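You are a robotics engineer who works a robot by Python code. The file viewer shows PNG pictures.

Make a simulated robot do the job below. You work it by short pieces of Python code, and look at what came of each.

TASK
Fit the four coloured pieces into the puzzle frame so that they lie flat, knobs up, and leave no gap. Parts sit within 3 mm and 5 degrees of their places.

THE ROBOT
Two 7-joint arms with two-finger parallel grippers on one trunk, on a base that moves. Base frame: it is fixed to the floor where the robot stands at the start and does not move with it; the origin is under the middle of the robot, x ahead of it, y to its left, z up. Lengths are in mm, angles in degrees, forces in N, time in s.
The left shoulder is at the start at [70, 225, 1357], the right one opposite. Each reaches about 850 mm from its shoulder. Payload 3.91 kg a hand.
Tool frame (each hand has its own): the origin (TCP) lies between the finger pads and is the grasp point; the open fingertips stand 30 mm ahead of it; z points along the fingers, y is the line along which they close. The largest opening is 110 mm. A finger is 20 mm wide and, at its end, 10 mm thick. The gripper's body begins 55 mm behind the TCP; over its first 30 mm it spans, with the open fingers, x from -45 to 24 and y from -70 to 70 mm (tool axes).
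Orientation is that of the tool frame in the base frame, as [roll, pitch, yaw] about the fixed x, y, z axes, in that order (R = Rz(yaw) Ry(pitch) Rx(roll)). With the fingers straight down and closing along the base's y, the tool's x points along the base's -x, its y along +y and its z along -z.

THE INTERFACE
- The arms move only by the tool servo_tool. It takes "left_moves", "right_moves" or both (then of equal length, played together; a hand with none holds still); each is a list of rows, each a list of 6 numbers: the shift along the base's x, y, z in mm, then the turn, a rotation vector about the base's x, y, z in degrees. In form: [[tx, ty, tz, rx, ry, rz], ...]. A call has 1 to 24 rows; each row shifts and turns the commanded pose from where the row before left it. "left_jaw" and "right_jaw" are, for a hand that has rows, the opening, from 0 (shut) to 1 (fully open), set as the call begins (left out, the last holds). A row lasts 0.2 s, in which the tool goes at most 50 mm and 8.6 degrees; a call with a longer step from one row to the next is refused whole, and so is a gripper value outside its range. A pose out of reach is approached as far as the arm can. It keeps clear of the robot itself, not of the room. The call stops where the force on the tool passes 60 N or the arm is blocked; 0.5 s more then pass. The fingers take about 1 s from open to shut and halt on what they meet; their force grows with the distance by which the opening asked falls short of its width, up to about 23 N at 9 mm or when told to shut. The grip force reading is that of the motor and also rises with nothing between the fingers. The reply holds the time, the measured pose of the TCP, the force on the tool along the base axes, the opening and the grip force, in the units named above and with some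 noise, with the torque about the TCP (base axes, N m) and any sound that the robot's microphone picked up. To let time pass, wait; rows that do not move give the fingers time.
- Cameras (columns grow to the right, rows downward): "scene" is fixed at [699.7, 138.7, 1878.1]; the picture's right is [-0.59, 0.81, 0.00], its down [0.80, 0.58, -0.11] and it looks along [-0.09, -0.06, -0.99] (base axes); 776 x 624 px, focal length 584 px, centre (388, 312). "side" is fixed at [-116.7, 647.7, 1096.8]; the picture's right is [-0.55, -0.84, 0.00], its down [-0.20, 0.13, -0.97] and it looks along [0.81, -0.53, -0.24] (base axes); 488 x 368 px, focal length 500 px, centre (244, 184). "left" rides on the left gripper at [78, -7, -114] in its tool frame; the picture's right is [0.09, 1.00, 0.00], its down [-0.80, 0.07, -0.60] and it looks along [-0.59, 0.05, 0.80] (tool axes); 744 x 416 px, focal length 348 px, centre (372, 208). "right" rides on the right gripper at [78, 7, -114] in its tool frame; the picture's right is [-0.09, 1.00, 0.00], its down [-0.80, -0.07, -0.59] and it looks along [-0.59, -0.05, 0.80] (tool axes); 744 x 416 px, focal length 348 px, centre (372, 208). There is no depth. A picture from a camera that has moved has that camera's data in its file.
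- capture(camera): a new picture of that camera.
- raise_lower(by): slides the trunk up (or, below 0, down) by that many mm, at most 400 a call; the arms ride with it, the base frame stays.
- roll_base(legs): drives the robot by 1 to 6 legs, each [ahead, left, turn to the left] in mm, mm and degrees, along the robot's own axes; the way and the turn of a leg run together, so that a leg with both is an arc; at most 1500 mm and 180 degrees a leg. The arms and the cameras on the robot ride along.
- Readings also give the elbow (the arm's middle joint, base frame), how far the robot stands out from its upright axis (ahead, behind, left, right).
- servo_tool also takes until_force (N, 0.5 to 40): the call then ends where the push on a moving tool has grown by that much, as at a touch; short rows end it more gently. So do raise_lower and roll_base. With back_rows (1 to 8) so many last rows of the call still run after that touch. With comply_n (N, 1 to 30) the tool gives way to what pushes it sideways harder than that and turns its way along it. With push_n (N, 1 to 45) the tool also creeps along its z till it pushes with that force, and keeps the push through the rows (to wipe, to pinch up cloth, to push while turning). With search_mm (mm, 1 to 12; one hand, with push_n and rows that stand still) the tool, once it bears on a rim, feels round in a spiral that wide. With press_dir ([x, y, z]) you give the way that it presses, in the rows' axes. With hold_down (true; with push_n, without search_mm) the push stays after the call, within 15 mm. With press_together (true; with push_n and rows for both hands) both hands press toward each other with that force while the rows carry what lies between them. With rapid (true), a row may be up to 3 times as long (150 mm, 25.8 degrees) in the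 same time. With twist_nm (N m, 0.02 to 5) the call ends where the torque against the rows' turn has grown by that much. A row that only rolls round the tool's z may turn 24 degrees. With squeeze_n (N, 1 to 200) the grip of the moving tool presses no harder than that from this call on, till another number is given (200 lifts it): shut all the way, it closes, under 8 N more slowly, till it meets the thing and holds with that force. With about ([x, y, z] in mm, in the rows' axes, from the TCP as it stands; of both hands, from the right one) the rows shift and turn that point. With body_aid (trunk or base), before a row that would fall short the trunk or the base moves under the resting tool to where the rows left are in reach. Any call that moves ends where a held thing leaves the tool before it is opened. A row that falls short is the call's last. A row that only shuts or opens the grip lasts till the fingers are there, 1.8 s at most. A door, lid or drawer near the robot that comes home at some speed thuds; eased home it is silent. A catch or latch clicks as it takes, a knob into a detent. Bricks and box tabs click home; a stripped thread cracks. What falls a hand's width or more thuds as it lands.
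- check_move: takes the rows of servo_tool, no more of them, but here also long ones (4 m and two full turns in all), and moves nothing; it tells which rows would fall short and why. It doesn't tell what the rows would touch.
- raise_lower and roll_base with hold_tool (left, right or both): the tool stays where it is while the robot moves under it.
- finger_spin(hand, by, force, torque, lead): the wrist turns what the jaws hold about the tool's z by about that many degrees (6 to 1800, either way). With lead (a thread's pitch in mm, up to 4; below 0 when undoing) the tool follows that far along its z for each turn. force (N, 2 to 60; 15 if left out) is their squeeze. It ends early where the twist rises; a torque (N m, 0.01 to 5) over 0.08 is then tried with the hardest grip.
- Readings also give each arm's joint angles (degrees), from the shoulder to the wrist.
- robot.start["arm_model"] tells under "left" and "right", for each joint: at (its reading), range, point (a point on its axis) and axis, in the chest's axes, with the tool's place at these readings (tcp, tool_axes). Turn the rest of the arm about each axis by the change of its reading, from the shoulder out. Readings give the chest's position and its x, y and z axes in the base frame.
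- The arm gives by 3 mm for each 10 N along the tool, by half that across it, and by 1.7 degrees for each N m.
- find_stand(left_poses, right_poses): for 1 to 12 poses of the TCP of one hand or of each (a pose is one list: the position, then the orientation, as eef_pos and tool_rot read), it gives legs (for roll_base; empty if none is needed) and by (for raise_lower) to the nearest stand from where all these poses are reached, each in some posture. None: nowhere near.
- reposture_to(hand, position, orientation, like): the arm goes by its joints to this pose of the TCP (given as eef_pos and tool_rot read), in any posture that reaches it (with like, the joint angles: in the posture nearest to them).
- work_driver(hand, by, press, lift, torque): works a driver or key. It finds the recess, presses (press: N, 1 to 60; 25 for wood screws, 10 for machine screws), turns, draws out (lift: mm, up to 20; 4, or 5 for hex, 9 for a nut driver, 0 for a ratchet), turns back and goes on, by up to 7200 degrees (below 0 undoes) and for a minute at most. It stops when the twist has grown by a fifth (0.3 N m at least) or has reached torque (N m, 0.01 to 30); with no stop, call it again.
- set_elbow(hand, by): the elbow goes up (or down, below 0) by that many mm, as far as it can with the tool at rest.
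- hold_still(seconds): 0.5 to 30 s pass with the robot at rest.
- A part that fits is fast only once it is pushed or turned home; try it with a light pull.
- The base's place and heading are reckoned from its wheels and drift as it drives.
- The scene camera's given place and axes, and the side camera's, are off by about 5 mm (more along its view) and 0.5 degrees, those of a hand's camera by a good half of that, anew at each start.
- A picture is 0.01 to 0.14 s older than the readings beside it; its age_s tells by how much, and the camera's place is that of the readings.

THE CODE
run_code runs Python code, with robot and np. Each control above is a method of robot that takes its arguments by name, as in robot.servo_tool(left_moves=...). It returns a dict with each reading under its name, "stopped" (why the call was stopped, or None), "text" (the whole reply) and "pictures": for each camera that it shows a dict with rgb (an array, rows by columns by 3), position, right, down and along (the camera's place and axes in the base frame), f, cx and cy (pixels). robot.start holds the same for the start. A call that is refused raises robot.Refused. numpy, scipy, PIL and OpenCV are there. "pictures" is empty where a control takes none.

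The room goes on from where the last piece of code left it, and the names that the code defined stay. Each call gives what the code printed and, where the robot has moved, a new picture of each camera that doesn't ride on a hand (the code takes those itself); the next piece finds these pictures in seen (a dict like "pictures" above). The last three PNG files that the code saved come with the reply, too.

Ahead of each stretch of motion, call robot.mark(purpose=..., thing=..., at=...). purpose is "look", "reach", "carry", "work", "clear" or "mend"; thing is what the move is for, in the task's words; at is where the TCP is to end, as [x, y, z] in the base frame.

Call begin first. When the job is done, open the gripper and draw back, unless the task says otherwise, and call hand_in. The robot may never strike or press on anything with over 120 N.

Request:
begin()

```text
The code runs in /workdir/runs/start0.
clock: 0.0
left_eef_pos: [455.1, 281.4, 1001.1]
left_tool_rot: [-180.0, -0.1, 180.0]
left_wrist_force: [-0.2, -0.4, 0.1]
left_torque: [0.02, 0.0, 0.02]
left_width: 109.9
left_grip_force: 0.0
left_joint angles: [70.6, 57.7, -81.6, 100.2, -83.7, -11.6, 131.1]
left_elbow: [239.6, 468.4, 1300.4]
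right_eef_pos: [372.2, -47.3, 979.6]
right_tool_rot: [-179.9, -0.1, -180.0]
right_wrist_force: [0.3, 1.0, -0.2]
right_torque: [-0.02, -0.01, 0.02]
right_width: 110.0
right_grip_force: 0.1
right_joint angles: [-2.3, 1.7, -30.8, 114.5, 0.6, -111.5, 30.2]
right_elbow: [75.3, -224.4, 1057.1]
trunk travel left (down, up): [-852.0, 88.0]
robot x, y, heading: [-0.1, 0.9, -0.0]
stands out: [522.0, 265.0, 541.0, 293.0]
chest position: [4.5, 1.6, 1356.7]
chest axes: [[1.0, 0.0, -0.0032], [0.0, 1.0, -0.0014], [0.0032, 0.0014, 1.0]]
at 0 s; pictures: scene, side
```

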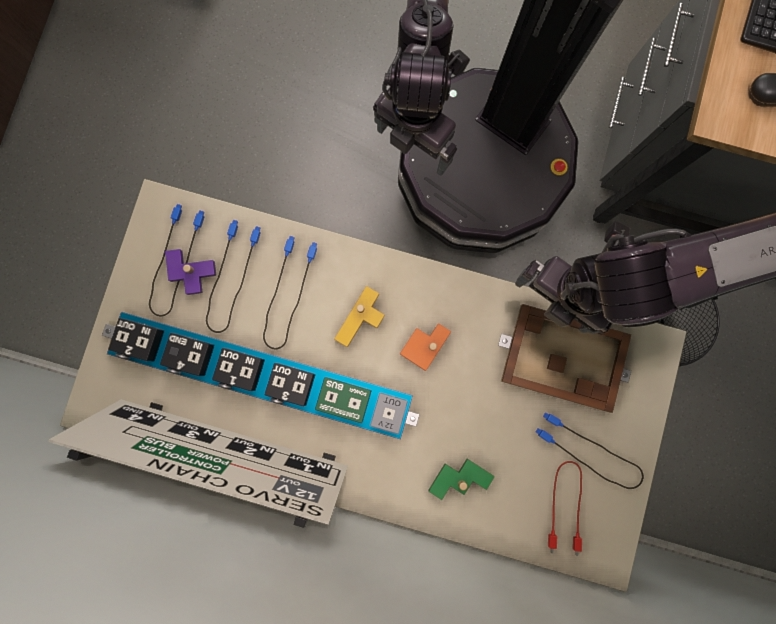

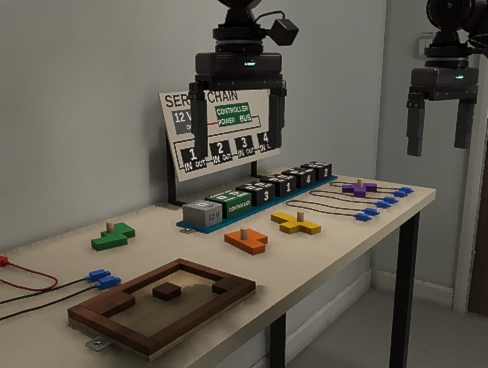

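```python
import numpy as np, cv2
from PIL import Image
print(robot.start.keys())
P={}
for c in ['scene','side','left','right']:
    r=robot.capture(camera=c)
    P[c]=r['pictures'][c]
    print(c,{k:v for k,v in P[c].items() if k!='rgb'})
def crop(p,box,s,name):
    im=Image.fromarray(p['rgb'] if isinstance(p,dict) else p).crop(box)
    im=im.resize((im.width*s,im.height*s),Image.BICUBIC); im.save(name)
crop(P['scene'],(320,260,660,520),4,'a.png')
crop(P['left'],(0,0,744,416),2,'l.png')
crop(P['right'],(0,0,744,416),2,'r.png')
print(robot.start['arm_model'])
```

```text
dict_keys(['stopped', 'text', 'clock', 'left_eef_pos', 'left_tool_rot', 'left_wrist_force', 'left_torque', 'left_width', 'left_grip_force', 'left_joint angles', 'left_elbow', 'right_eef_pos', 'right_tool_rot', 'right_wrist_force', 'right_torque', 'right_width', 'right_grip_force', 'right_joint angles', 'right_elbow', 'trunk travel left (down, up)', 'robot x, y, heading', 'stands out', 'chest position', 'chest axes', 'pictures', 'arm_model'])
scene {'position': array([ 699.7,  138.7, 1878.1]), 'right': array([-0.5873,  0.8094,  0.    ]), 'down': array([ 0.8047,  0.5839, -0.1078]), 'along': array([-0.0872, -0.0633, -0.9942]), 'f': 584.1, 'cx': 388.0, 'cy': 312.0, 'age_s': 0.077}
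side {'position': array([-116.7,  647.7, 1096.8]), 'right': array([-0.5497, -0.8354,  0.    ]), 'down': array([-0.2035,  0.1339, -0.9699]), 'along': array([ 0.8102, -0.5331, -0.2437]), 'f': 500.0, 'cx': 244.0, 'cy': 184.0, 'age_s': 0.089}
left {'position': array([ 375.1,  275.9, 1114.5]), 'right': array([-8.820e-02,  9.961e-01, -7.000e-04]), 'down': array([0.8007, 0.0713, 0.5947]), 'along': array([ 0.5924,  0.0519, -0.8039]), 'f': 348.4, 'cx': 372.0, 'cy': 208.0, 'age_s': 0.02}
right {'position': array([ 293.6,  -40. , 1093.3]), 'right': array([ 0.0872,  0.9962, -0.0017]), 'down': array([ 0.8027, -0.0693,  0.5923]), 'along': array([ 0.59  , -0.0531, -0.8058]), 'f': 348.4, 'cx': 372.0, 'cy': 208.0, 'age_s': 0.027}
{'left': {'at': [70.57, 57.66, -81.57, 100.16, -83.69, -11.62, 131.09], 'range': [[-66.0, 170.0], [-23.0, 147.0], [-147.0, 147.0], [2.0, 144.0], [-84.0, 84.0], [-115.0, 115.0], [-172.0, 172.0]], 'point': [[65.6, 153.2, 0.6], [65.6, 223.2, 0.7], [111.1, 299.2, -15.1], [233.9, 466.1, -54.6], [456.3, 290.0, -88.4], [446.7, 278.8, -161.9], [447.0, 278.9, -216.9]], 'axis': [[0.0, -1.0, -0.0014], [0.3296, -0.0013, 0.9441], [-0.505, -0.8452, 0.1752], [-0.2091, -0.0771, -0.9748], [-0.6448, -0.7386, 0.1967], [-0.7537, 0.6572, -0.003], [-0.0054, -0.0016, 1.0]], 'slides': [False, False, False, False, False, False, False], 'tcp': [447.8, 279.1, -351.9], 'tool_axes': [[-1.0, 0.0, -0.0054], [0.0, 1.0, 0.0016], [0.0054, 0.0016, -1.0]]}, 'right': {'at': [-2.34, 1.72, -30.76, 114.55, 0.64, -111.53, 30.21], 'range': [[-66.0, 170.0], [-23.0, 147.0], [-147.0, 147.0], [2.0, 144.0], [-84.0, 84.0], [-115.0, 115.0], [-172.0, 172.0]], 'point': [[65.6, -156.8, 0.2], [65.6, -226.8, 0.1], [62.2, -229.4, -89.8], [71.5, -225.2, -300.5], [304.8, -85.5, -213.0], [365.0, -50.5, -185.1], [365.3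, -50.4, -240.1]], 'axis': [[0.0, -1.0, -0.0014], [-0.9993, -0.0001, 0.0376], [-0.0376, -0.0286, -0.9989], [0.5121, -0.8589, 0.0053], [0.3223, 0.1864, -0.9281], [0.5032, -0.8642, 0.0012], [0.0054, 0.0018, -1.0]], 'slides': [False, False, False, False, False, False, False], 'tcp': [366.0, -50.1, -375.1], 'tool_axes': [[-1.0, 0.0, -0.0054], [-0.0001, 1.0, 0.0018], [0.0054, 0.0018, -1.0]]}}
at 0 s; pictures: a.png, l.png, r.png
```

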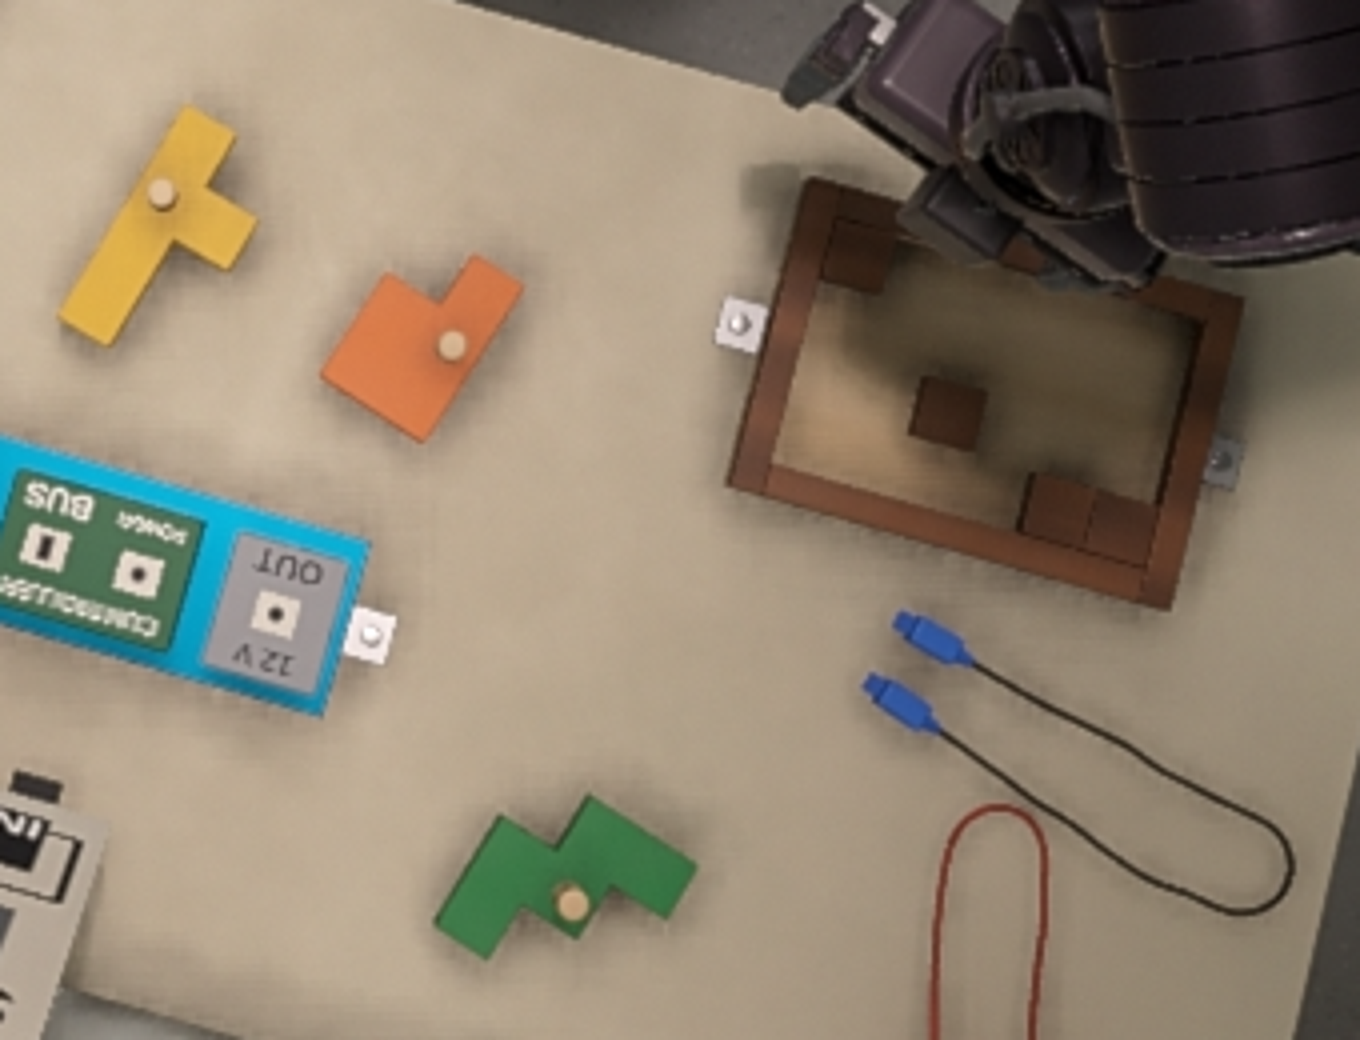

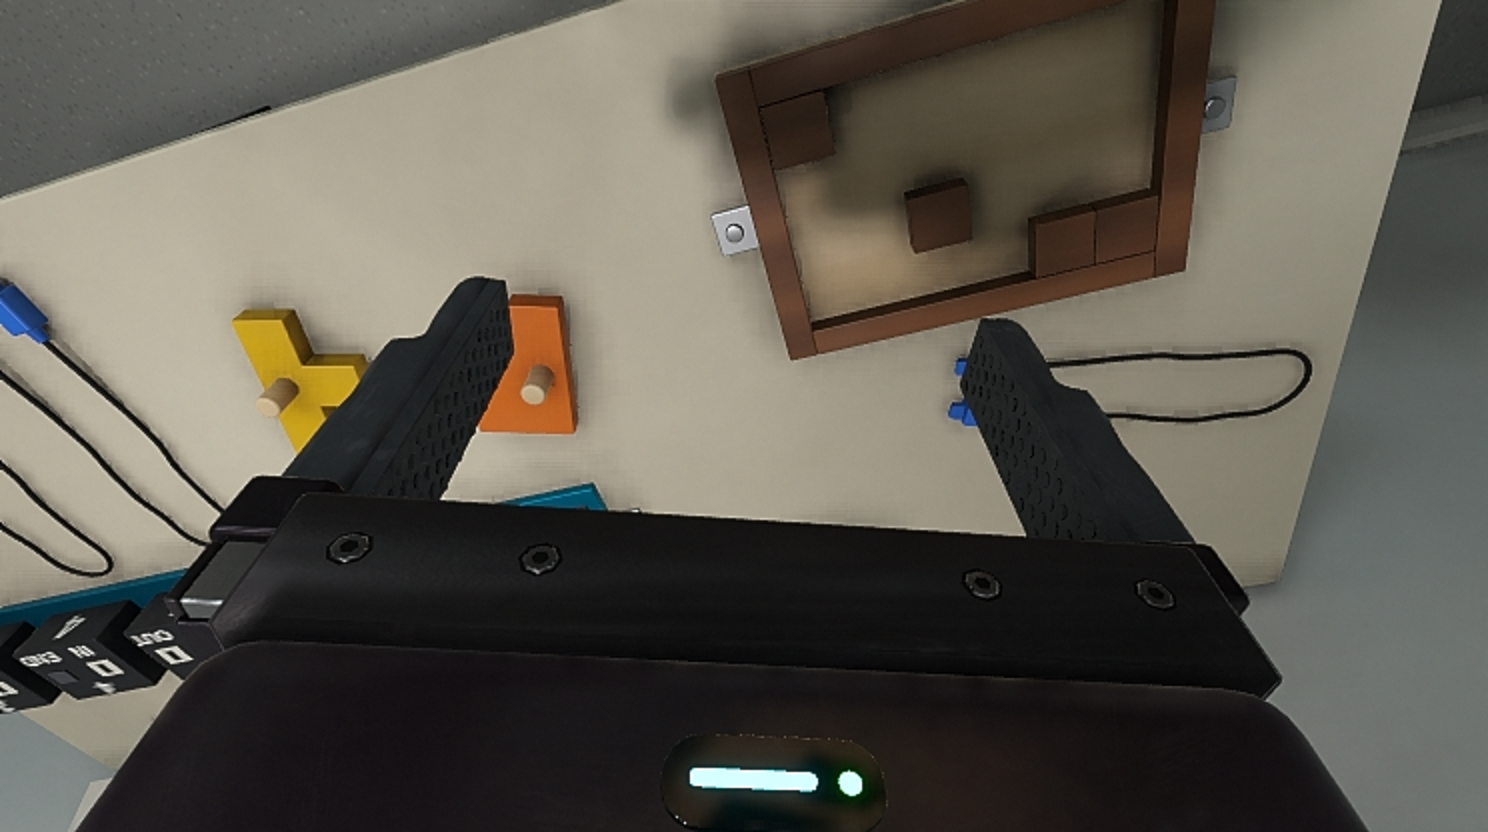

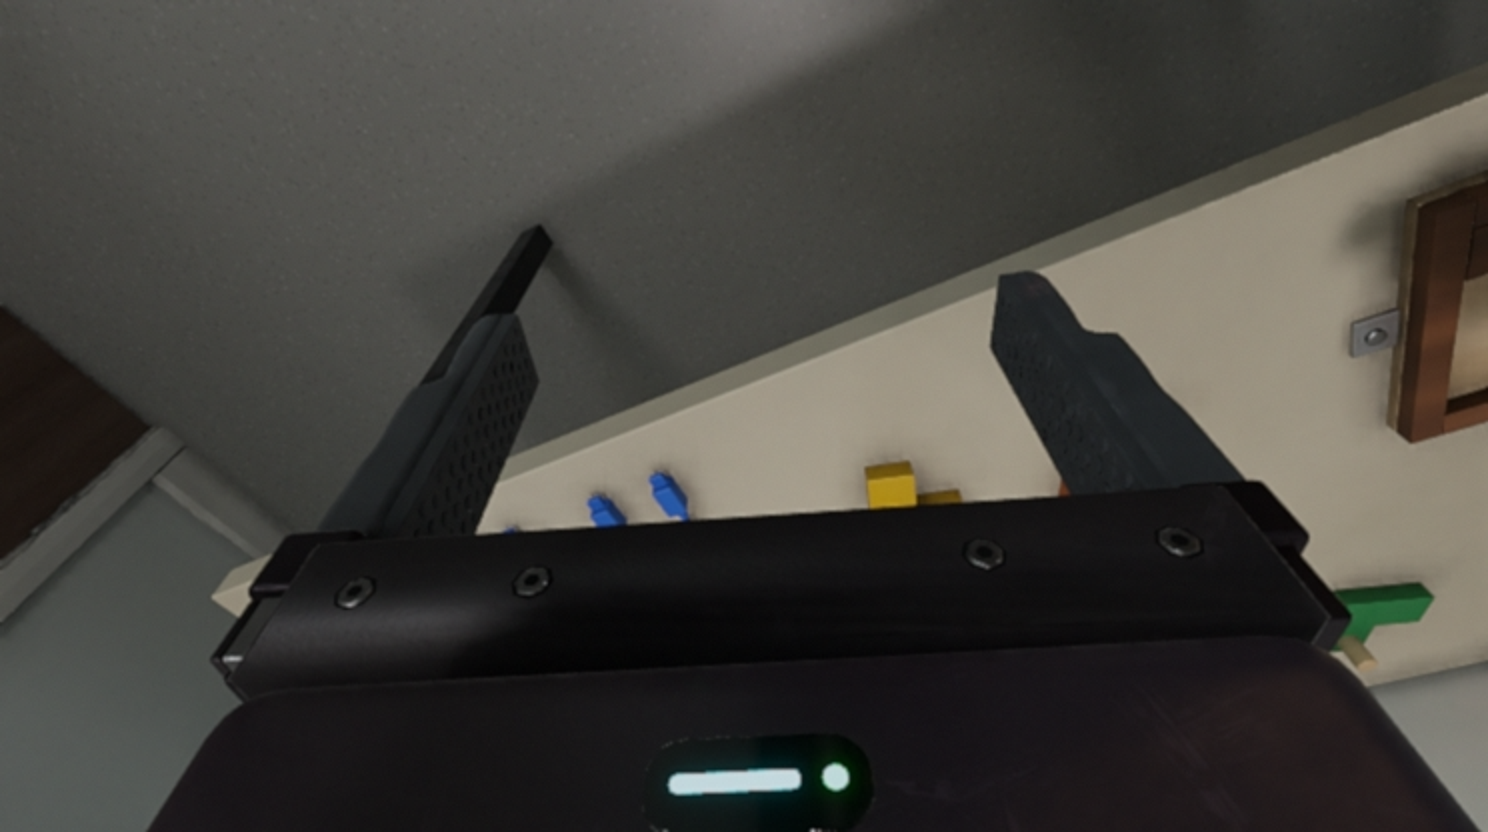

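```python
crop(P['scene'],(130,190,270,340),8,'a.png')
crop(P['side'],(50,160,400,368),4,'b.png')
crop(P['left'],(340,0,640,200),5,'c.png')
```

```text
at 0 s; pictures: a.png, b.png, c.png
```

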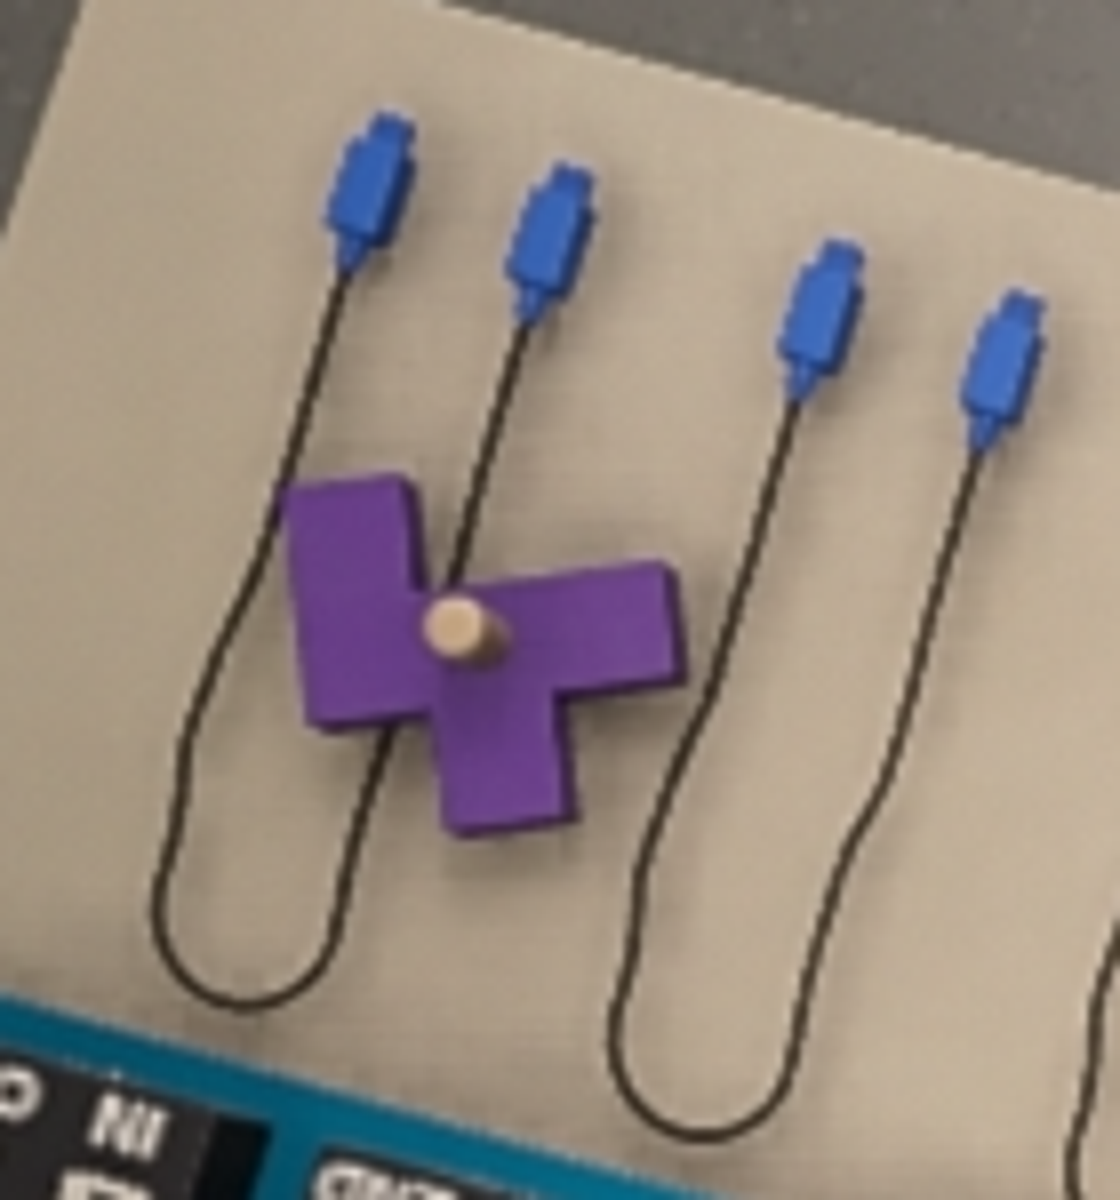

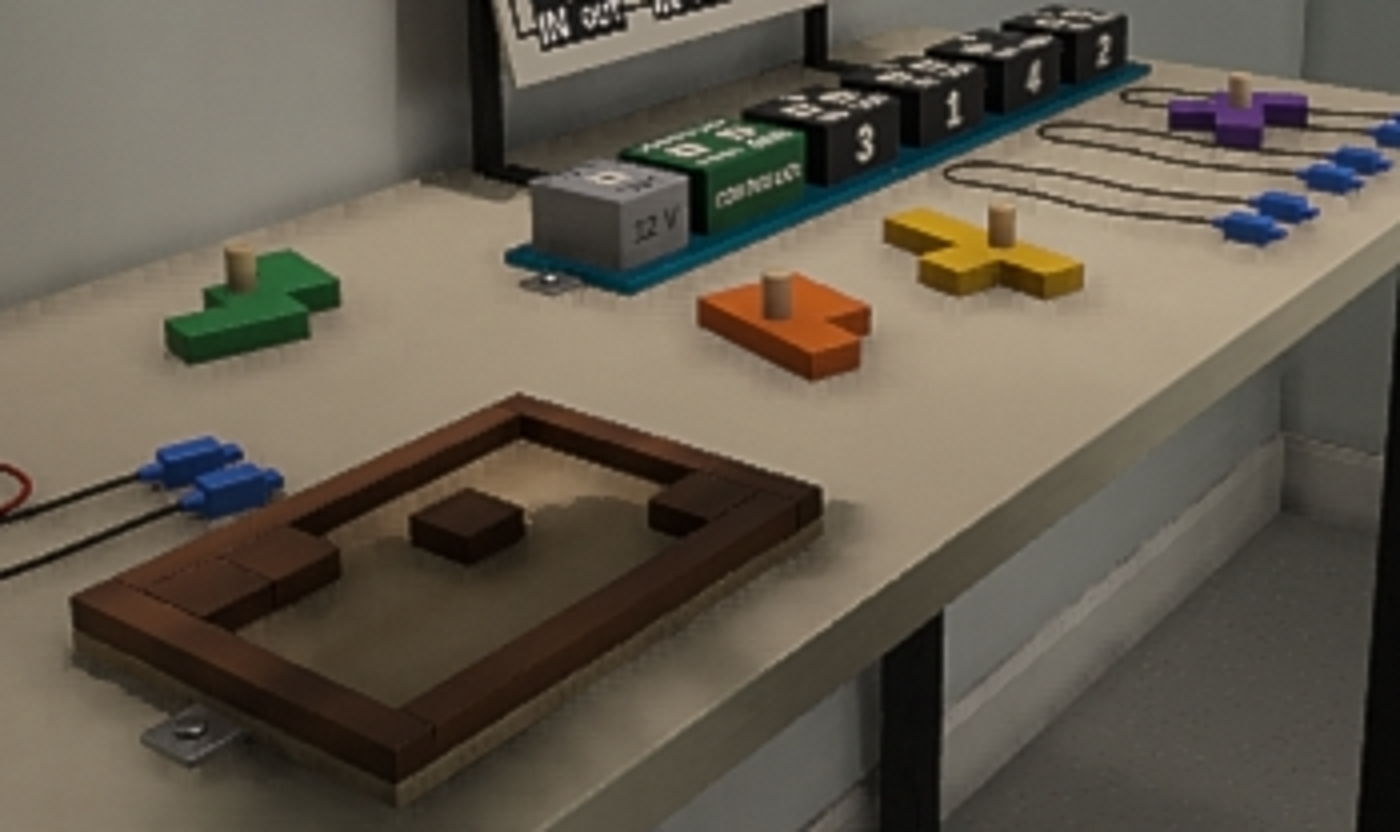

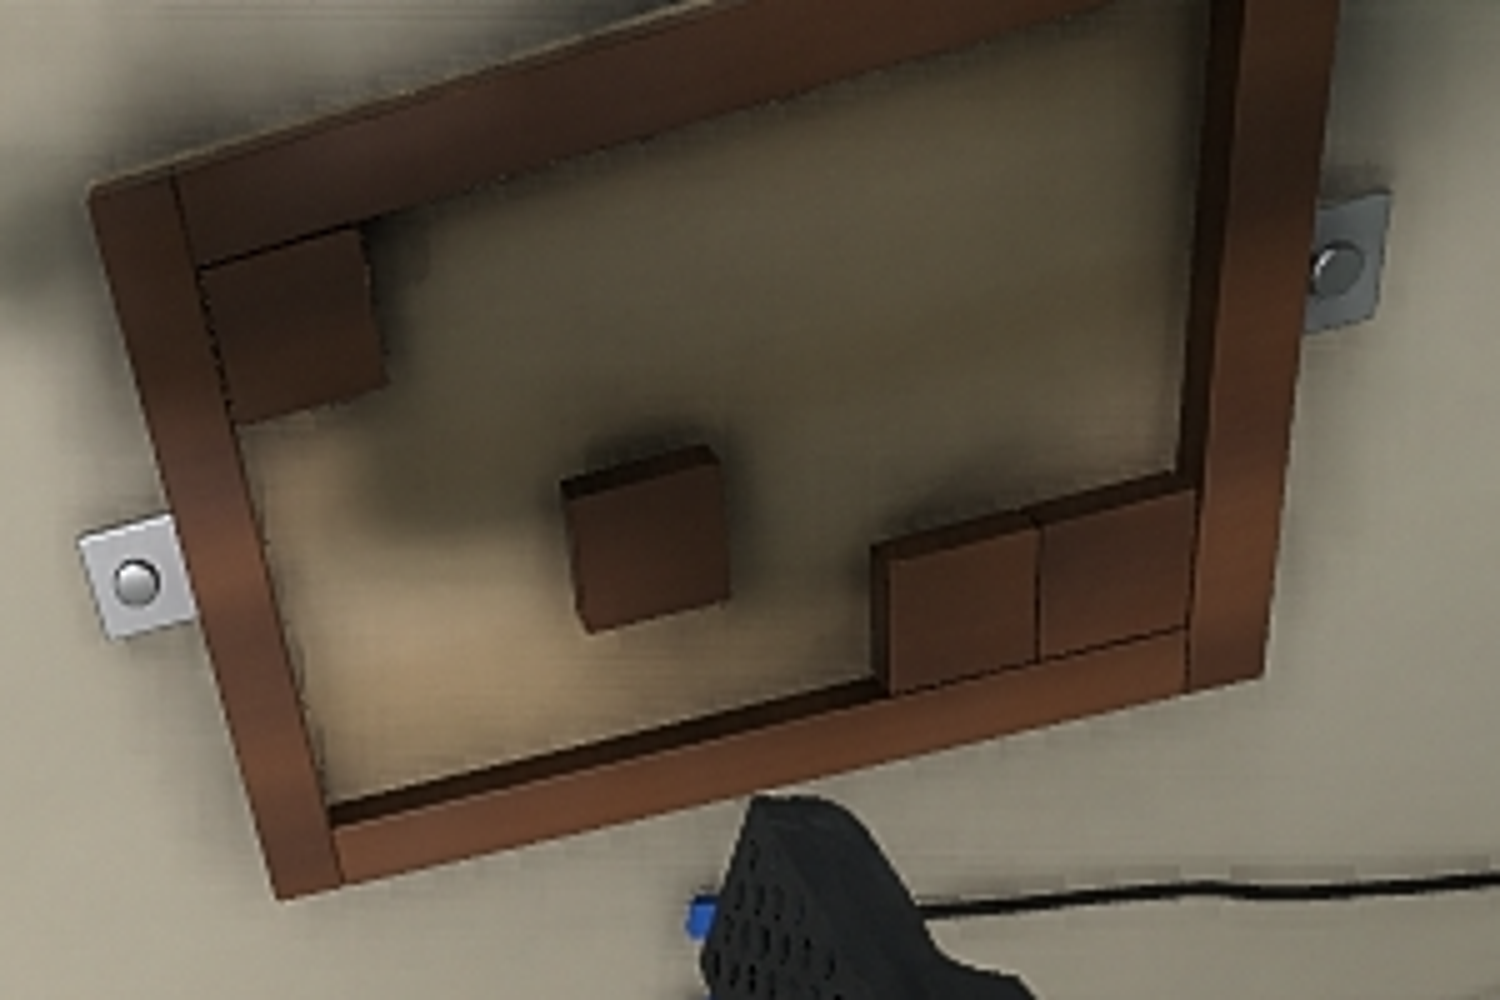

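```python
import itertools
# cells as (col,row) seen from above in the picture
shapes={'purple':[(0,0),(0,1),(1,1),(2,1),(1,2)],'yellow':[(0,0),(0,1),(0,2),(0,3),(1,1)],'orange':[(1,0),(0,1),(1,1),(0,2),(1,2)],'green':[(1,0),(2,0),(1,1),(0,1),(0,2)]}
free={(c,r) for c in range(6) for r in range(4)}-{(0,0),(2,2),(4,3),(5,3)}
def plc(s):
    out=[]
    for k in range(4):
        for dx in range(-5,10):
            for dy in range(-5,10):
                t=[(c+dx,r+dy) for c,r in s]
                if set(t)<=free: out.append((k,t))
        s=[(-r,c) for c,r in s]  # 90 deg clockwise in picture
    return out
names=list(shapes)
def solve(i,used,acc):
    if i==4: yield acc; return
    for k,t in plc(shapes[names[i]]):
        if not used&set(t): yield from solve(i+1,used|set(t),acc+[(names[i],k,t)])
for sol in solve(0,set(),[]):
    g=[['#']*6 for _ in range(4)]
    for n,k,t in sol:
        for c,r in t: g[r][c]=n[0]
    print(sol); print('\n'.join(''.join(x) for x in g))
def ray(p,u,v):
    d=np.array(p['along'])+np.array(p['right'])*(u-p['cx'])/p['f']+np.array(p['down'])*(v-p['cy'])/p['f']
    return np.array(p['position'],float),d/np.linalg.norm(d)
def tri(obs):
    A=np.zeros((3,3));b=np.zeros(3)
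    for p,u,v in obs:
        o,d=ray(p,u,v);M=np.eye(3)-np.outer(d,d);A+=M;b+=M@o
    X=np.linalg.solve(A,b)
    return X.round(1),[round(float(np.linalg.norm(np.cross(X-ray(p,u,v)[0],ray(p,u,v)[1]))),1) for p,u,v in obs]
sc=lambda x,y:(P['scene'],320+x/4,260+y/4)
sp=lambda x,y:(P['scene'],130+x/8,190+y/8)
si=lambda x,y:(P['side'],50+x/4,160+y/4)
le=lambda x,y:(P['left'],x/2,y/2)
ri=lambda x,y:(P['right'],x/2,y/2)
print('TL',tri([sc(808,177),si(822,487),le(716,78),ri(1418,206)]))
print('BL',tri([sc(728,484),si(519,393),le(791,360),ri(1410,442)]))
print('BR',tri([sc(1170,610),si(72,598),le(1185,270)]))
print('TR',tri([sc(1244,298),si(396,752)]))
print('yk',tri([sc(161,193),si(1002,207),le(270,404)]))
print('ok',tri([sc(452,346),si(777,274),le(533,392)]))
print('gk',tri([sc(573,904),si(239,247),ri(1366,662)]))
print('pk',tri([sp(453,628),si(1240,75)]))
```

```text
[('purple', 1, [(4, 0), (3, 0), (3, 1), (3, 2), (2, 1)]), ('yellow', 3, [(0, 3), (1, 3), (2, 3), (3, 3), (1, 2)]), ('orange', 0, [(5, 0), (4, 1), (5, 1), (4, 2), (5, 2)]), ('green', 0, [(1, 0), (2, 0), (1, 1), (0, 1), (0, 2)])]
#ggppo
ggppoo
gy#poo
yyyy##
TL (array([438.4, 265.1, 775.5]), [3.0, 4.8, 3.9, 5.5])
BL (array([579.6, 318.5, 778.9]), [3.7, 2.9, 2.2, 4.0])
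BR (array([508.8, 515.6, 778.4]), [2.0, 2.9, 1.6])
TR (array([367.2, 462.2, 777.4]), [2.9, 2.9])
yk (array([628.3,  24.2, 794.1]), [1.2, 3.6, 3.8])
ok (array([606. , 175. , 794.7]), [1.7, 3.2, 3.0])
gk (array([777.1, 366.5, 794. ]), [3.9, 3.0, 5.3])
pk (array([ 760.1, -284.3,  797.8]), [0.4, 0.4])
at 0 s; pictures: none, as the robot has not moved
```

```python
from scipy.spatial.transform import Rotation as Rot
r=robot.capture(camera='left'); print(r.keys()); print(r['text'])
def cap(c,n=4):
    ps=[robot.capture(camera=c)['pictures'][c] for _ in range(n)]
    p=dict(ps[-1])
    p['img']=np.mean([q['rgb'].astype(np.float32) for q in ps],0)
    p['rgb']=np.clip(p['img']+.5,0,255).astype(np.uint8)
    for k in ['position','right','down','along']:
        p[k]=np.mean([q[k] for q in ps],0)
    p['sd']=np.std([q['position'] for q in ps],0)
    p['cam']=c
    return p
for c in P:
    P[c]=cap(c,6); print(c,P[c]['position'],P[c]['sd'],P[c]['right'],P[c]['along'])
crop(P['scene'],(320,270,480,390),9,'a.png')
crop(P['left'],(100,130,310,240),7,'c.png')
print(robot.capture(camera='left')['text'])
```

```text
dict_keys(['stopped', 'text', 'taken', 'pictures'])
taken
scene [ 699.7  138.7 1878.1] [1.13686838e-13 2.84217094e-14 2.27373675e-13] [-0.5873  0.8094  0.    ] [-0.0872 -0.0633 -0.9942]
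side [-116.7  647.7 1096.8] [0.00000000e+00 1.13686838e-13 0.00000000e+00] [-0.5497 -0.8354  0.    ] [ 0.8102 -0.5331 -0.2437]
left [ 375.1  275.9 1114.5] [5.68434189e-14 5.68434189e-14 0.00000000e+00] [-8.820e-02  9.961e-01 -7.000e-04] [ 0.5924  0.0519 -0.8039]
right [ 293.6  -40.  1093.3] [5.68434189e-14 0.00000000e+00 0.00000000e+00] [ 0.0872  0.9962 -0.0017] [ 0.59   -0.0531 -0.8058]
taken
at 0 s; pictures: a.png, c.png
```

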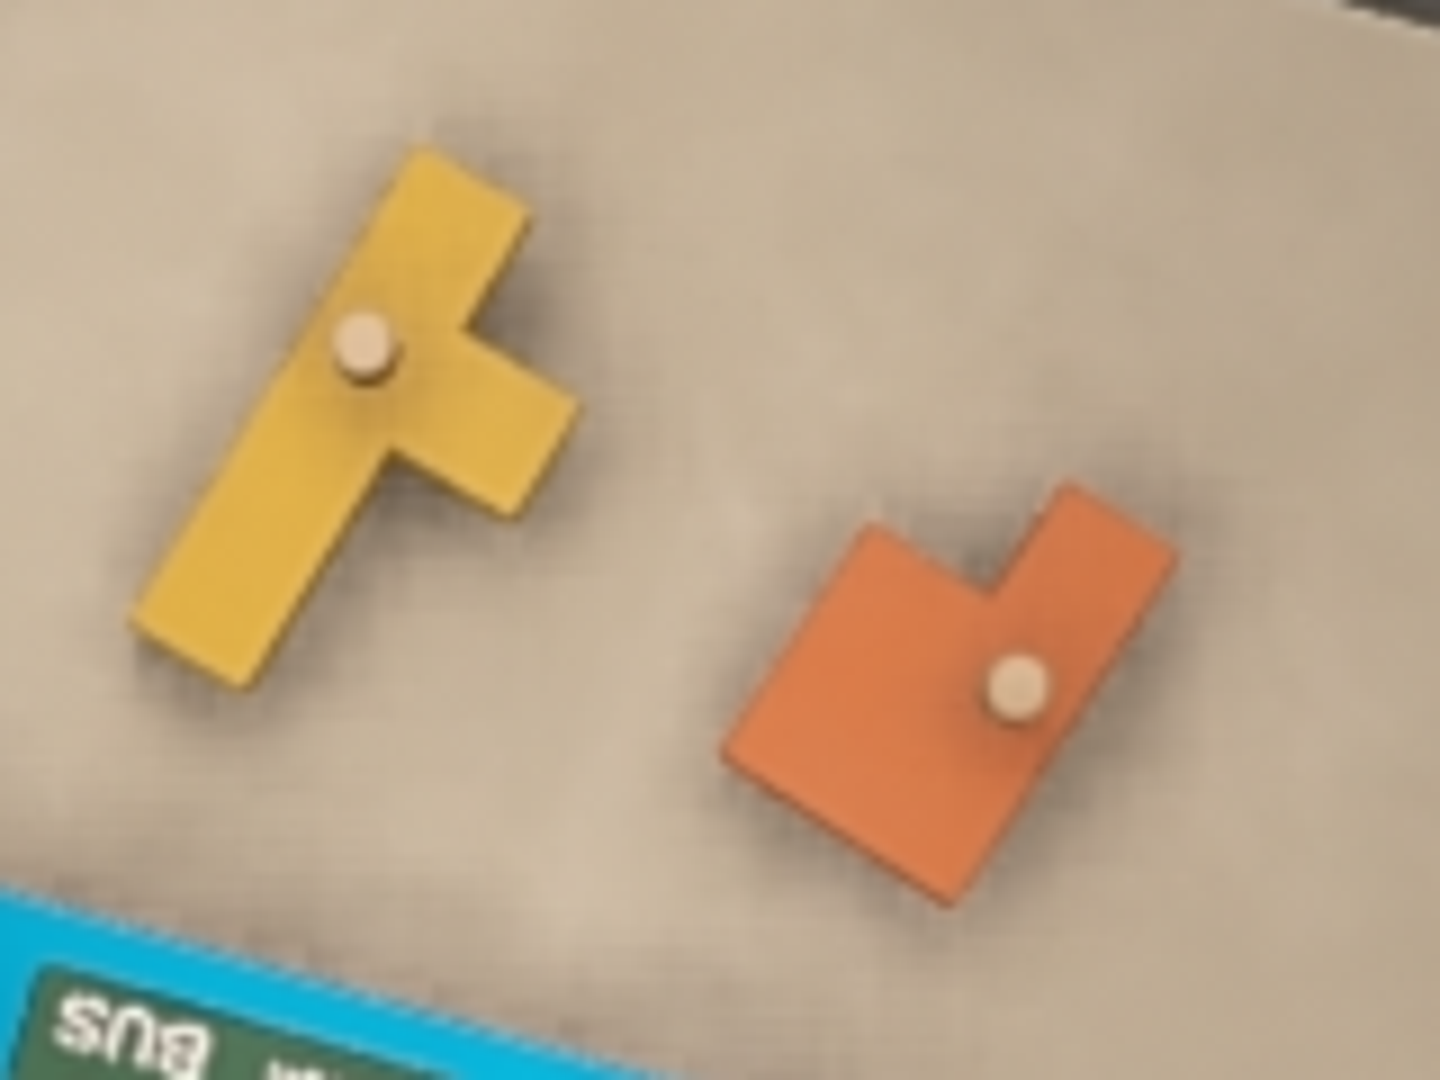

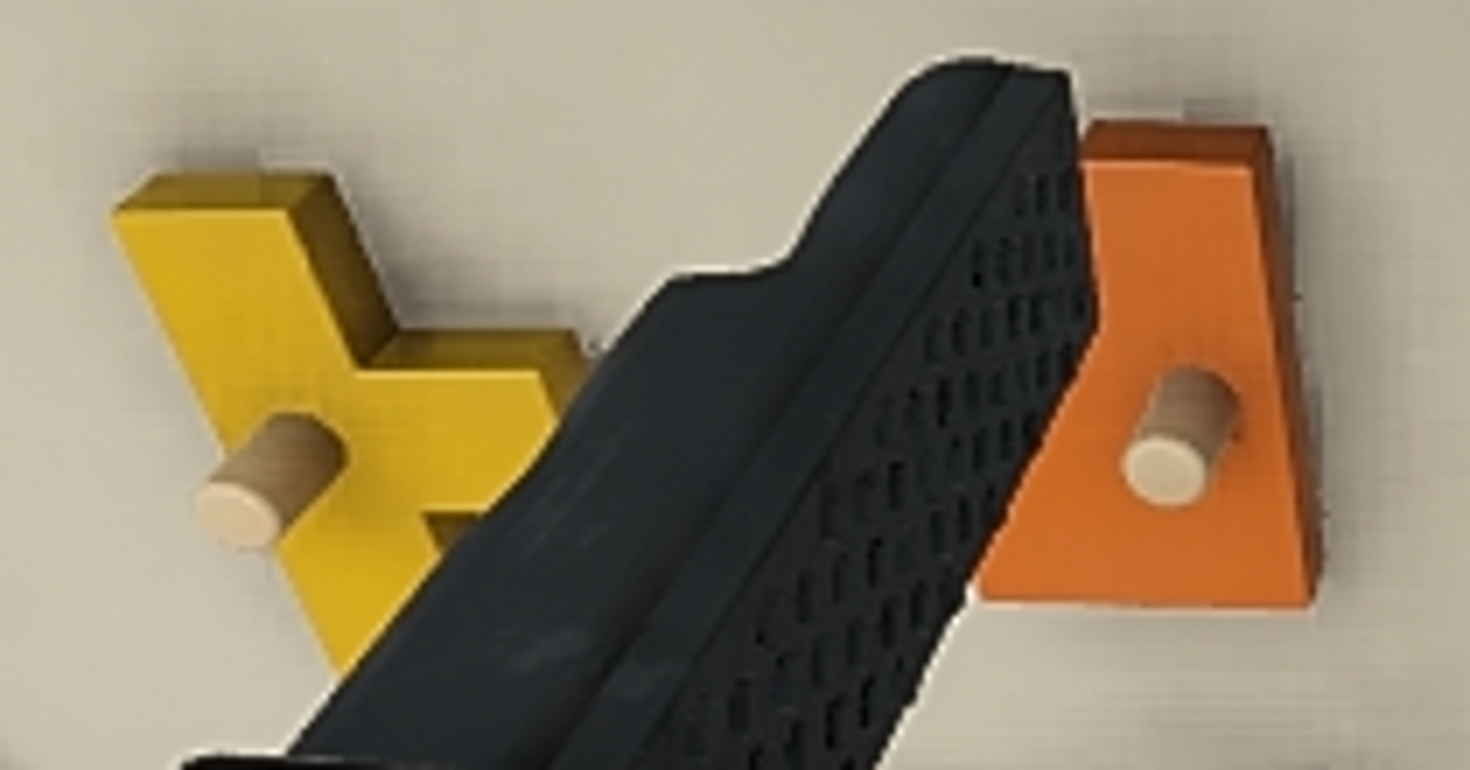

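```python
from scipy.optimize import least_squares
from scipy.ndimage import map_coordinates, gaussian_filter
knob={'purple':(1,1),'yellow':(0,1),'orange':(1,1),'green':(1,1)}
tcell={'purple':(3,1),'yellow':(1,3),'orange':(5,1),'green':(1,1)}
trot={'purple':-90,'yellow':90,'orange':0,'green':0}
def outline(cells):
    # local X=row, Y=col; CCW outline; returns vertices (cell units, cell centre = integer) and inward shift
    E={}
    S={(r,c) for c,r in cells}
    for x,y in S:
        if (x,y-1) not in S: E[(x-.5,y-.5)]=(x+.5,y-.5)
        if (x+1,y) not in S: E[(x+.5,y-.5)]=(x+.5,y+.5)
        if (x,y+1) not in S: E[(x+.5,y+.5)]=(x-.5,y+.5)
        if (x-1,y) not in S: E[(x-.5,y+.5)]=(x-.5,y-.5)
    s=min(E);L=[s]
    while E[L[-1]]!=s: L.append(E[L[-1]])
    L=np.array(L);V=[];N=[]
    for i in range(len(L)):
        a=L[i]-L[i-1];b=L[(i+1)%len(L)]-L[i]
        if abs(a@b)<.5:
            V.append(L[i]);N.append(np.array([-a[1],a[0]])+np.array([-b[1],b[0]]))
    return np.array(V),np.array(N)
OUT={n:outline([(c-knob[n][0],r-knob[n][1]) for c,r in shapes[n]]) for n in shapes}
def Rz(a): return Rot.from_euler('z',a,degrees=True).as_matrix()
def RV(v): return Rot.from_rotvec(v,degrees=True).as_matrix()
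def camR(p):
    R=np.array([p['right'],p['down'],p['along']]).T
    u,s,vt=np.linalg.svd(R); return u@vt
def campose(p,d):
    R=camR(p); return np.array(p['position'])+R@d[:3], R@RV(d[3:])
def proj(p,d,X):
    o,R=campose(p,d); Y=(np.atleast_2d(X)-o)@R
    return np.c_[p['cx']+p['f']*Y[:,0]/Y[:,2],p['cy']+p['f']*Y[:,1]/Y[:,2]]
def onz(p,d,u,v,z):
    o,R=campose(p,d); r=R@np.array([(u-p['cx'])/p['f'],(v-p['cy'])/p['f'],1]); return o+r*(z-o[2])/r[2]
M0=dict(zt=[760],h=[12],kh=[22],c=[30],s=[1.2],w=[15],g=[0.3],zf=[777],frame=[473,390,20.7],
 purple=[760,-284,42],yellow=[628,24,4],orange=[606,175,3],green=[777,366,4.5],
 scene=[0]*6,side=[0]*6,left=[0]*6,right=[0]*6)
def pack(M,keys): return np.concatenate([np.array(M[k],float) for k in keys])
def unpack(x,M,keys):
    M={k:np.array(v,float) for k,v in M.items()};i=0
    for k in keys: n=len(M[k]);M[k]=x[i:i+n];i+=n
    return M
def pt(M,o,a):
    c=M['c'][0]
    if o=='frame':
        kind,sx,sy=a[:3]
        if kind=='out': l=[sx*(2*c+M['g'][0]+M['w'][0]),sy*(3*c+M['g'][0]+M['w'][0])]
        elif kind=='in': l=[sx*(2*c+M['g'][0]),sy*(3*c+M['g'][0])]
        else: l=[sx*c,sy*c]
        z=M['zf'][0] if len(a)==3 else M['zt'][0]
    elif a=='k': l=[0,0];z=M['zt'][0]+M['h'][0]+M['kh'][0]
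    else:
        V,N=OUT[o];i=np.argmin(np.abs(V-a[:2]).sum(1)); assert np.allclose(V[i],a[:2]),(o,a)
        l=V[i]*c+N[i]*M['s'][0];z=M['zt'][0]+(M['h'][0] if len(a)==2 else 0)
    return Rz(M[o][2])@np.array([l[0],l[1],z])+[M[o][0],M[o][1],0]
s9=lambda x,y:(P['scene'],320+x/9,270+y/9)
l7=lambda x,y:(P['left'],100+x/7,130+y/7)
l5=lambda x,y:(P['left'],340+x/5,y/5)
OB=[]
def add(o,a,*obs):
    for ob in obs: OB.append((o,a,ob))
add('frame',('out',-1,-1),sc(808,177),si(822,487),l5(89,197),ri(1418,206))
add('frame',('out',1,-1),sc(728,484),si(519,393),l5(277,901),ri(1410,442))
add('frame',('out',1,1),sc(1170,610),si(72,598),l5(1263,675))
add('frame',('out',-1,1),sc(1244,298),si(396,752))
add('frame',('out',-1,1,0),si(398,806))
add('frame',('in',-1,-1),l5(198,269))
add('frame',('in',1,-1),l5(330,828),si(521,414))
add('frame',('in',1,1),l5(1189,627))
add('frame',('c',1,-1),l5(589,635));add('frame',('c',1,0),l5(731,598));add('frame',('c',0,0),l5(720,463));add('frame',('c',1,1),l5(889,563))
add('yellow','k',s9(364,341),si(1002,207),l7(237,513))
add('orange','k',s9(1017,687),si(777,274),l7(1164,470))
add('green','k',sc(573,904),si(239,247),ri(1366,662))
add('yellow',(-1.5,-.5),s9(420,140),l7(111,211),ri(867,481),si(1084,264))
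add('yellow',(-1.5,.5),s9(531,209),l7(287,209),ri(915,476),si(1046,276))
add('yellow',(-.5,.5),s9(462,330),l7(358,372));add('yellow',(-.5,1.5),s9(581,403),l7(537,372));add('yellow',(.5,1.5),s9(513,521));add('yellow',(.5,.5),s9(389,447),l7(421,513))
add('yellow',(2.5,.5),s9(243,691),si(884,216));add('yellow',(2.5,-.5),s9(128,620))
add('yellow',(-1.5,.5,0),l7(331,174),si(1046,299))
add('orange',(-1.5,.5),s9(1183,552),l7(1250,166),si(812,353));add('orange',(-1.5,.5,0),l7(1268,126),si(812,380))
add('orange',(-1.5,-.5),s9(1069,479),si(860,342));add('orange',(1.5,.5),s9(951,907),l7(1305,607),si(698,299));add('orange',(1.5,-1.5),s9(719,754));add('orange',(-.5,-1.5),s9(872,519),si(870,309))
add('green',(-1.5,-.5),sc(590,795));add('green',(-1.5,1.5),sc(698,866),si(187,338),ri(1434,598));add('green',(-.5,1.5),sc(667,919),si(165,322),ri(1422,620));add('green',(1.5,-1.5),sc(435,925));add('green',(1.5,-.5),sc(487,959));add('green',(-.5,-1.5),sc(502,817),si(340,281))
keys=[k for k in M0 if k!='purple']
def res(x):
    M=unpack(x,M0,keys);r=[]
    for o,a,(p,u,v) in OB: r+=list((proj(p,M[p['cam']],pt(M,o,a))[0]-[u,v])/.4)
    for c in ['scene','side']: r+=list(M[c]/[4,4,7,.4,.4,.4])
    for c in ['left','right']: r+=list(M[c]/[2,2,3,.25,.25,.25])
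    return np.array(r)
S=least_squares(res,pack(M0,keys),loss='soft_l1');M=unpack(S.x,M0,keys)
sd=unpack(np.sqrt(np.diag(np.linalg.inv(S.jac.T@S.jac))),M0,keys)
np.set_printoptions(precision=2,suppress=True,linewidth=150)
for k in keys: print(k,M[k],sd[k])
rr=res(S.x)[:2*len(OB)].reshape(-1,2)*.4
print(rr.std()); 
for (o,a,ob),e in zip(OB,rr):
    if np.abs(e).max()>.7: print(o,a,ob[0]['cam'],e)
zt=M['zt'][0]
for n,(u,v) in dict(c1=(145,179),c2=(686,331),c3=(627,591),c4=(62,428)).items(): print(n,onz(P['scene'],M['scene'],u,v,zt))
for n,(u,v) in dict(b1=(398,180),b2=(490,252),b3=(578,150),cab=(597,222),bin=(690,335),desk=(690,138)).items(): print(n,onz(P['scene'],M['scene'],u,v,0),onz(P['scene'],M['scene'],u,v,250),onz(P['scene'],M['scene'],u,v,750))
print(onz(P['scene'],M['scene'],130+453/8,190+628/8,zt+36))
```

```text
zt [757.78] [3.46]
h [12.64] [0.48]
kh [21.02] [0.44]
c [29.92] [0.22]
s [0.83] [0.16]
w [15.84] [0.3]
g [0.12] [0.39]
zf [775.35] [3.37]
frame [472.25 393.85  20.43] [2.5  2.25 0.22]
yellow [628.24  27.05   5.22] [3.11 1.96 0.34]
orange [605.47 177.91   2.89] [2.91 1.82 0.37]
green [778.09 369.82   3.68] [3.69 2.61 0.38]
scene [ 0.48  0.35  3.03 -0.05  0.14 -0.38] [3.44 3.5  5.04 0.21 0.19 0.22]
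side [-4.29  3.57 -1.16 -0.08 -0.04  0.16] [3.21 2.99 4.28 0.11 0.21 0.11]
left [-0.64 -0.95 -0.22  0.24  0.19 -0.15] [1.76 1.97 2.43 0.27 0.17 0.18]
right [-0.17  1.5  -1.92  0.36 -0.12  0.42] [1.78 2.28 2.92 0.33 0.22 0.2 ]
0.6010984536350247
frame ('out', -1, -1) left [-0.27  0.78]
frame ('out', -1, -1) right [4.53 3.26]
frame ('out', 1, -1) right [-2.14 -0.23]
frame ('c', 0, 0) left [ 0.5  -1.09]
frame ('c', 1, 1) left [-0.77 -0.03]
green k right [0.68 0.73]
yellow (-1.5, 0.5) right [-0.91 -0.52]
green (-1.5, 1.5) right [ 0.33 -1.61]
green (-0.5, 1.5) right [-1.7  -0.07]
c1 [ 672.07 -470.85  757.78]
c2 [291.04 553.3  757.78]
c3 [755.26 727.94 757.78]
c4 [1140.73 -293.06  757.78]
b1 [ 160.08 -209.33    0.  ] [ 231.99 -162.87  250.  ] [375.82 -69.96 750.  ]
b2 [177.34 175.87   0.  ] [246.95 170.97 250.  ] [386.17 161.16 750.  ]
b3 [-278.81  212.52    0.  ] [-148.38  202.73  250.  ] [112.48 183.15 750.  ]
cab [-113.21  401.31    0.  ] [ -4.86 366.35 250.  ] [211.84 296.43 750.  ]
bin [ 17.22 851.7    0.  ] [108.18 756.69 250.  ] [290.1  566.67 750.  ]
desk [-535.44  490.55    0.  ] [-370.8   443.69  250.  ] [-41.5  349.98 750.  ]
[ 761.52 -279.78  793.78]
at 0 s; pictures: none, as the robot has not moved
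```

```python
M['purple']=np.array([761.5,-279.8,42.])
def target(M,n):
    c,r=tcell[n]; l=np.array([(r-1.5),(c-2.5),0])*M['c'][0]
    q=Rz(M['frame'][2])@l
    return np.array([M['frame'][0]+q[0],M['frame'][1]+q[1],M['frame'][2]+trot[n]])
for n in names: print(n,M[n],target(M,n))
am=robot.start['arm_model']['right']
def fk(q,am=am):
    R=np.eye(3);t=np.zeros(3);pts=[]
    for i in range(7):
        a=np.array(am['axis'][i]);a/=np.linalg.norm(a);p=np.array(am['point'][i])
        pts.append(R@p+t)
        Ri=RV(a*(q[i]-am['at'][i])); t=R@(p-Ri@p)+t;R=R@Ri
    return R@np.array(am['tcp'])+t,R@np.array(am['tool_axes']).T,np.array(pts)
psi={'orange':50,'green':45,'yellow':-5,'purple':100}
def seq():
    L=[]
    for n in ['orange','green','yellow','purple']:
        t=target(M,n);p2=psi[n]+t[2]-M[n][2]
        L+=[(n,*M[n][:2],860,psi[n]),(n,*M[n][:2],802,psi[n]),(n,*M[n][:2],860,psi[n]),(n+'T',*t[:2],860,p2),(n+'T',*t[:2],808,p2),(n+'T',*t[:2],860,p2)]
    return L
def test(bx,by,hd,dz):
    cur=np.array([372.2,-47.3,979.6,0]);rows=[]
    for n,x,y,z,ps in seq():
        q=Rz(-hd)@np.array([x-bx,y-by,z+dz]);nw=np.r_[q,ps-hd]
        d=nw-cur;cur=nw;rows.append([*map(float,d[:3]),0,0,float(d[3])])
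        if z<820: print(n,nw,round(np.linalg.norm(q+[0,0,190]-np.array([70,-225,1357]))))
    print('left hand',Rz(hd)@[455,281,0]+[bx,by,0],'elbow',Rz(hd)@[240,468,0]+[bx,by,0])
    print(robot.check_move(right_moves=rows)['text'])
test(235,100,53,100)
```

```text
purple [ 761.5 -279.8   42. ] [453.01 402.64 -69.57]
yellow [628.24  27.05   5.22] [529.98 367.46 110.43]
orange [605.47 177.91   2.89] [432.12 458.72  20.43]
green [778.09 369.82   3.68] [473.9  346.57  20.43]
orange [ 285.17 -248.99  902.     -3.  ] 342
orangeT [405.11  58.45 908.    14.55] 510
green [ 542.32 -271.35  902.     -8.  ] 544
greenT [340.7  -42.41 908.     8.76] 417
yellow [ 178.4  -357.95  902.    -58.  ] 316
yellowT [391.13 -74.61 908.    47.22] 439
purple [  13.53 -649.05  902.     47.  ] 503
purpleT [372.9    8.02 908.   -64.57] 462
left hand [284.41 632.49   0.  ] elbow [  5.67 573.32   0.  ]
Traceback (most recent call last):
  File "code6", line 31, in <module>
    test(235,100,53,100)
    ~~~~^^^^^^^^^^^^^^^^
  File "code6", line 30, in test
    print(robot.check_move(right_moves=rows)['text'])
          ~~~~~~~~~~~~~~~~^^^^^^^^^^^^^^^^^^
Refused: row 22 goes too far
at 0 s; pictures: scene, side
```

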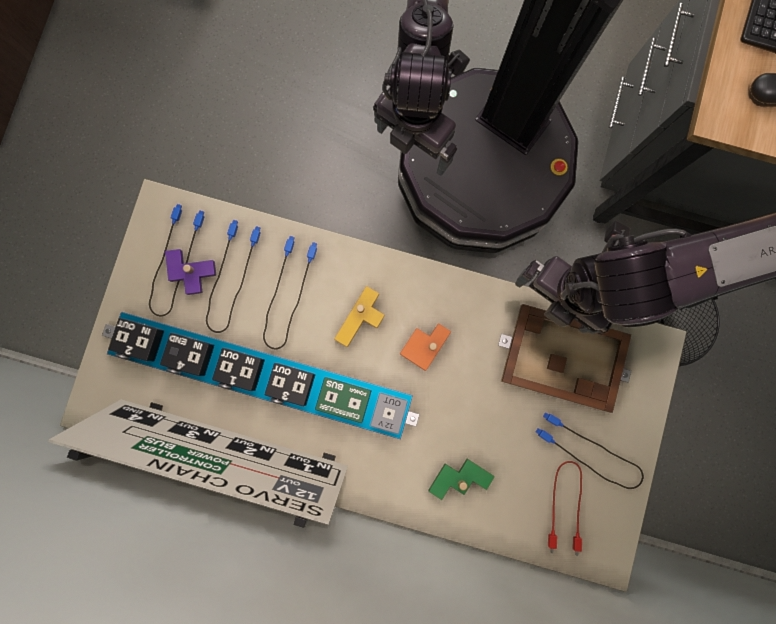

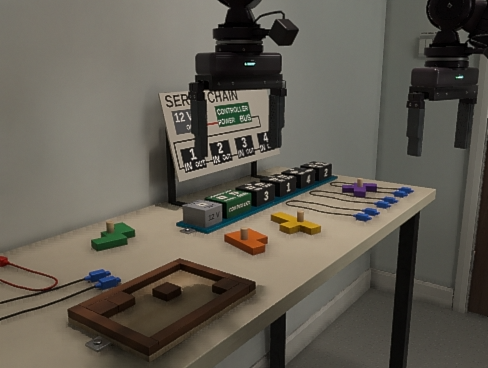

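```python
def test(bx,by,hd,dz,idx):
    cur=np.array([372.2,-47.3,979.6,0]);rows=[];L=seq()
    for i in idx:
        n,x,y,z,ps=L[i]
        q=Rz(-hd)@np.array([x-bx,y-by,z+dz]);nw=np.r_[q,ps-hd]
        d=nw-cur;cur=nw;rows.append([*map(float,d[:3]),0,0,float(d[3])])
    print(robot.check_move(right_moves=rows)['text'])
for st in [(235,100,53,100),(235,100,53,70),(220,100,53,120)]:
    print(st)
    test(*st,range(0,18));test(*st,range(12,24))
```

```text
(235, 100, 53, 100)
right hand would fall short: row 1, 2, 3, 4, 5, 6, 7, 8, 9, 10, 11, 12, 13, 14, 15, 16, 17, 18 (row 1: the arm would meet the robot's body; short by 166.0 mm and 2.0 degrees; another posture of the arm reaches the last pose; with body_aid the robot looks for a place from which the rows are in reach)
right hand would fall short: row 1, 2, 3, 4, 5, 6, 7, 8, 9, 10 (row 1: the arm would meet the robot's body; short by 69.0 mm and 11.0 degrees; another posture of the arm reaches the last pose; with body_aid the robot looks for a place from which the rows are in reach)
(235, 100, 53, 70)
right hand would fall short: row 1, 2, 3, 4, 5, 6, 10, 11, 12, 13, 14, 15, 16, 17, 18 (row 1: the arm would meet the robot's body; short by 145.0 mm and 2.0 degrees; another posture of the arm reaches the last pose; with body_aid the robot looks for a place from which the rows are in reach)
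right hand would fall short: row 1, 2, 3, 4, 5, 6, 7, 8, 9, 10 (row 1: the arm would meet the robot's body; short by 78.0 mm and 12.0 degrees; another posture of the arm reaches the last pose; with body_aid the robot looks for a place from which the rows are in reach)
(220, 100, 53, 120)
right hand would fall short: row 1, 2, 3, 4, 5, 6, 7, 8, 9, 10, 12, 13, 14, 15, 16, 17, 18 (row 1: the arm would meet the robot's body; short by 181.0 mm and 3.0 degrees; another posture of the arm reaches the last pose; with body_aid the robot looks for a place from which the rows are in reach)
right hand would fall short: row 1, 2, 3, 4, 5, 6, 7, 8, 9, 10 (row 1: the arm would meet the robot's body; short by 122.0 mm and 19.0 degrees; another posture of the arm reaches the last pose; with body_aid the robot looks for a place from which the rows are in reach)
at 0 s; pictures: scene, side
```

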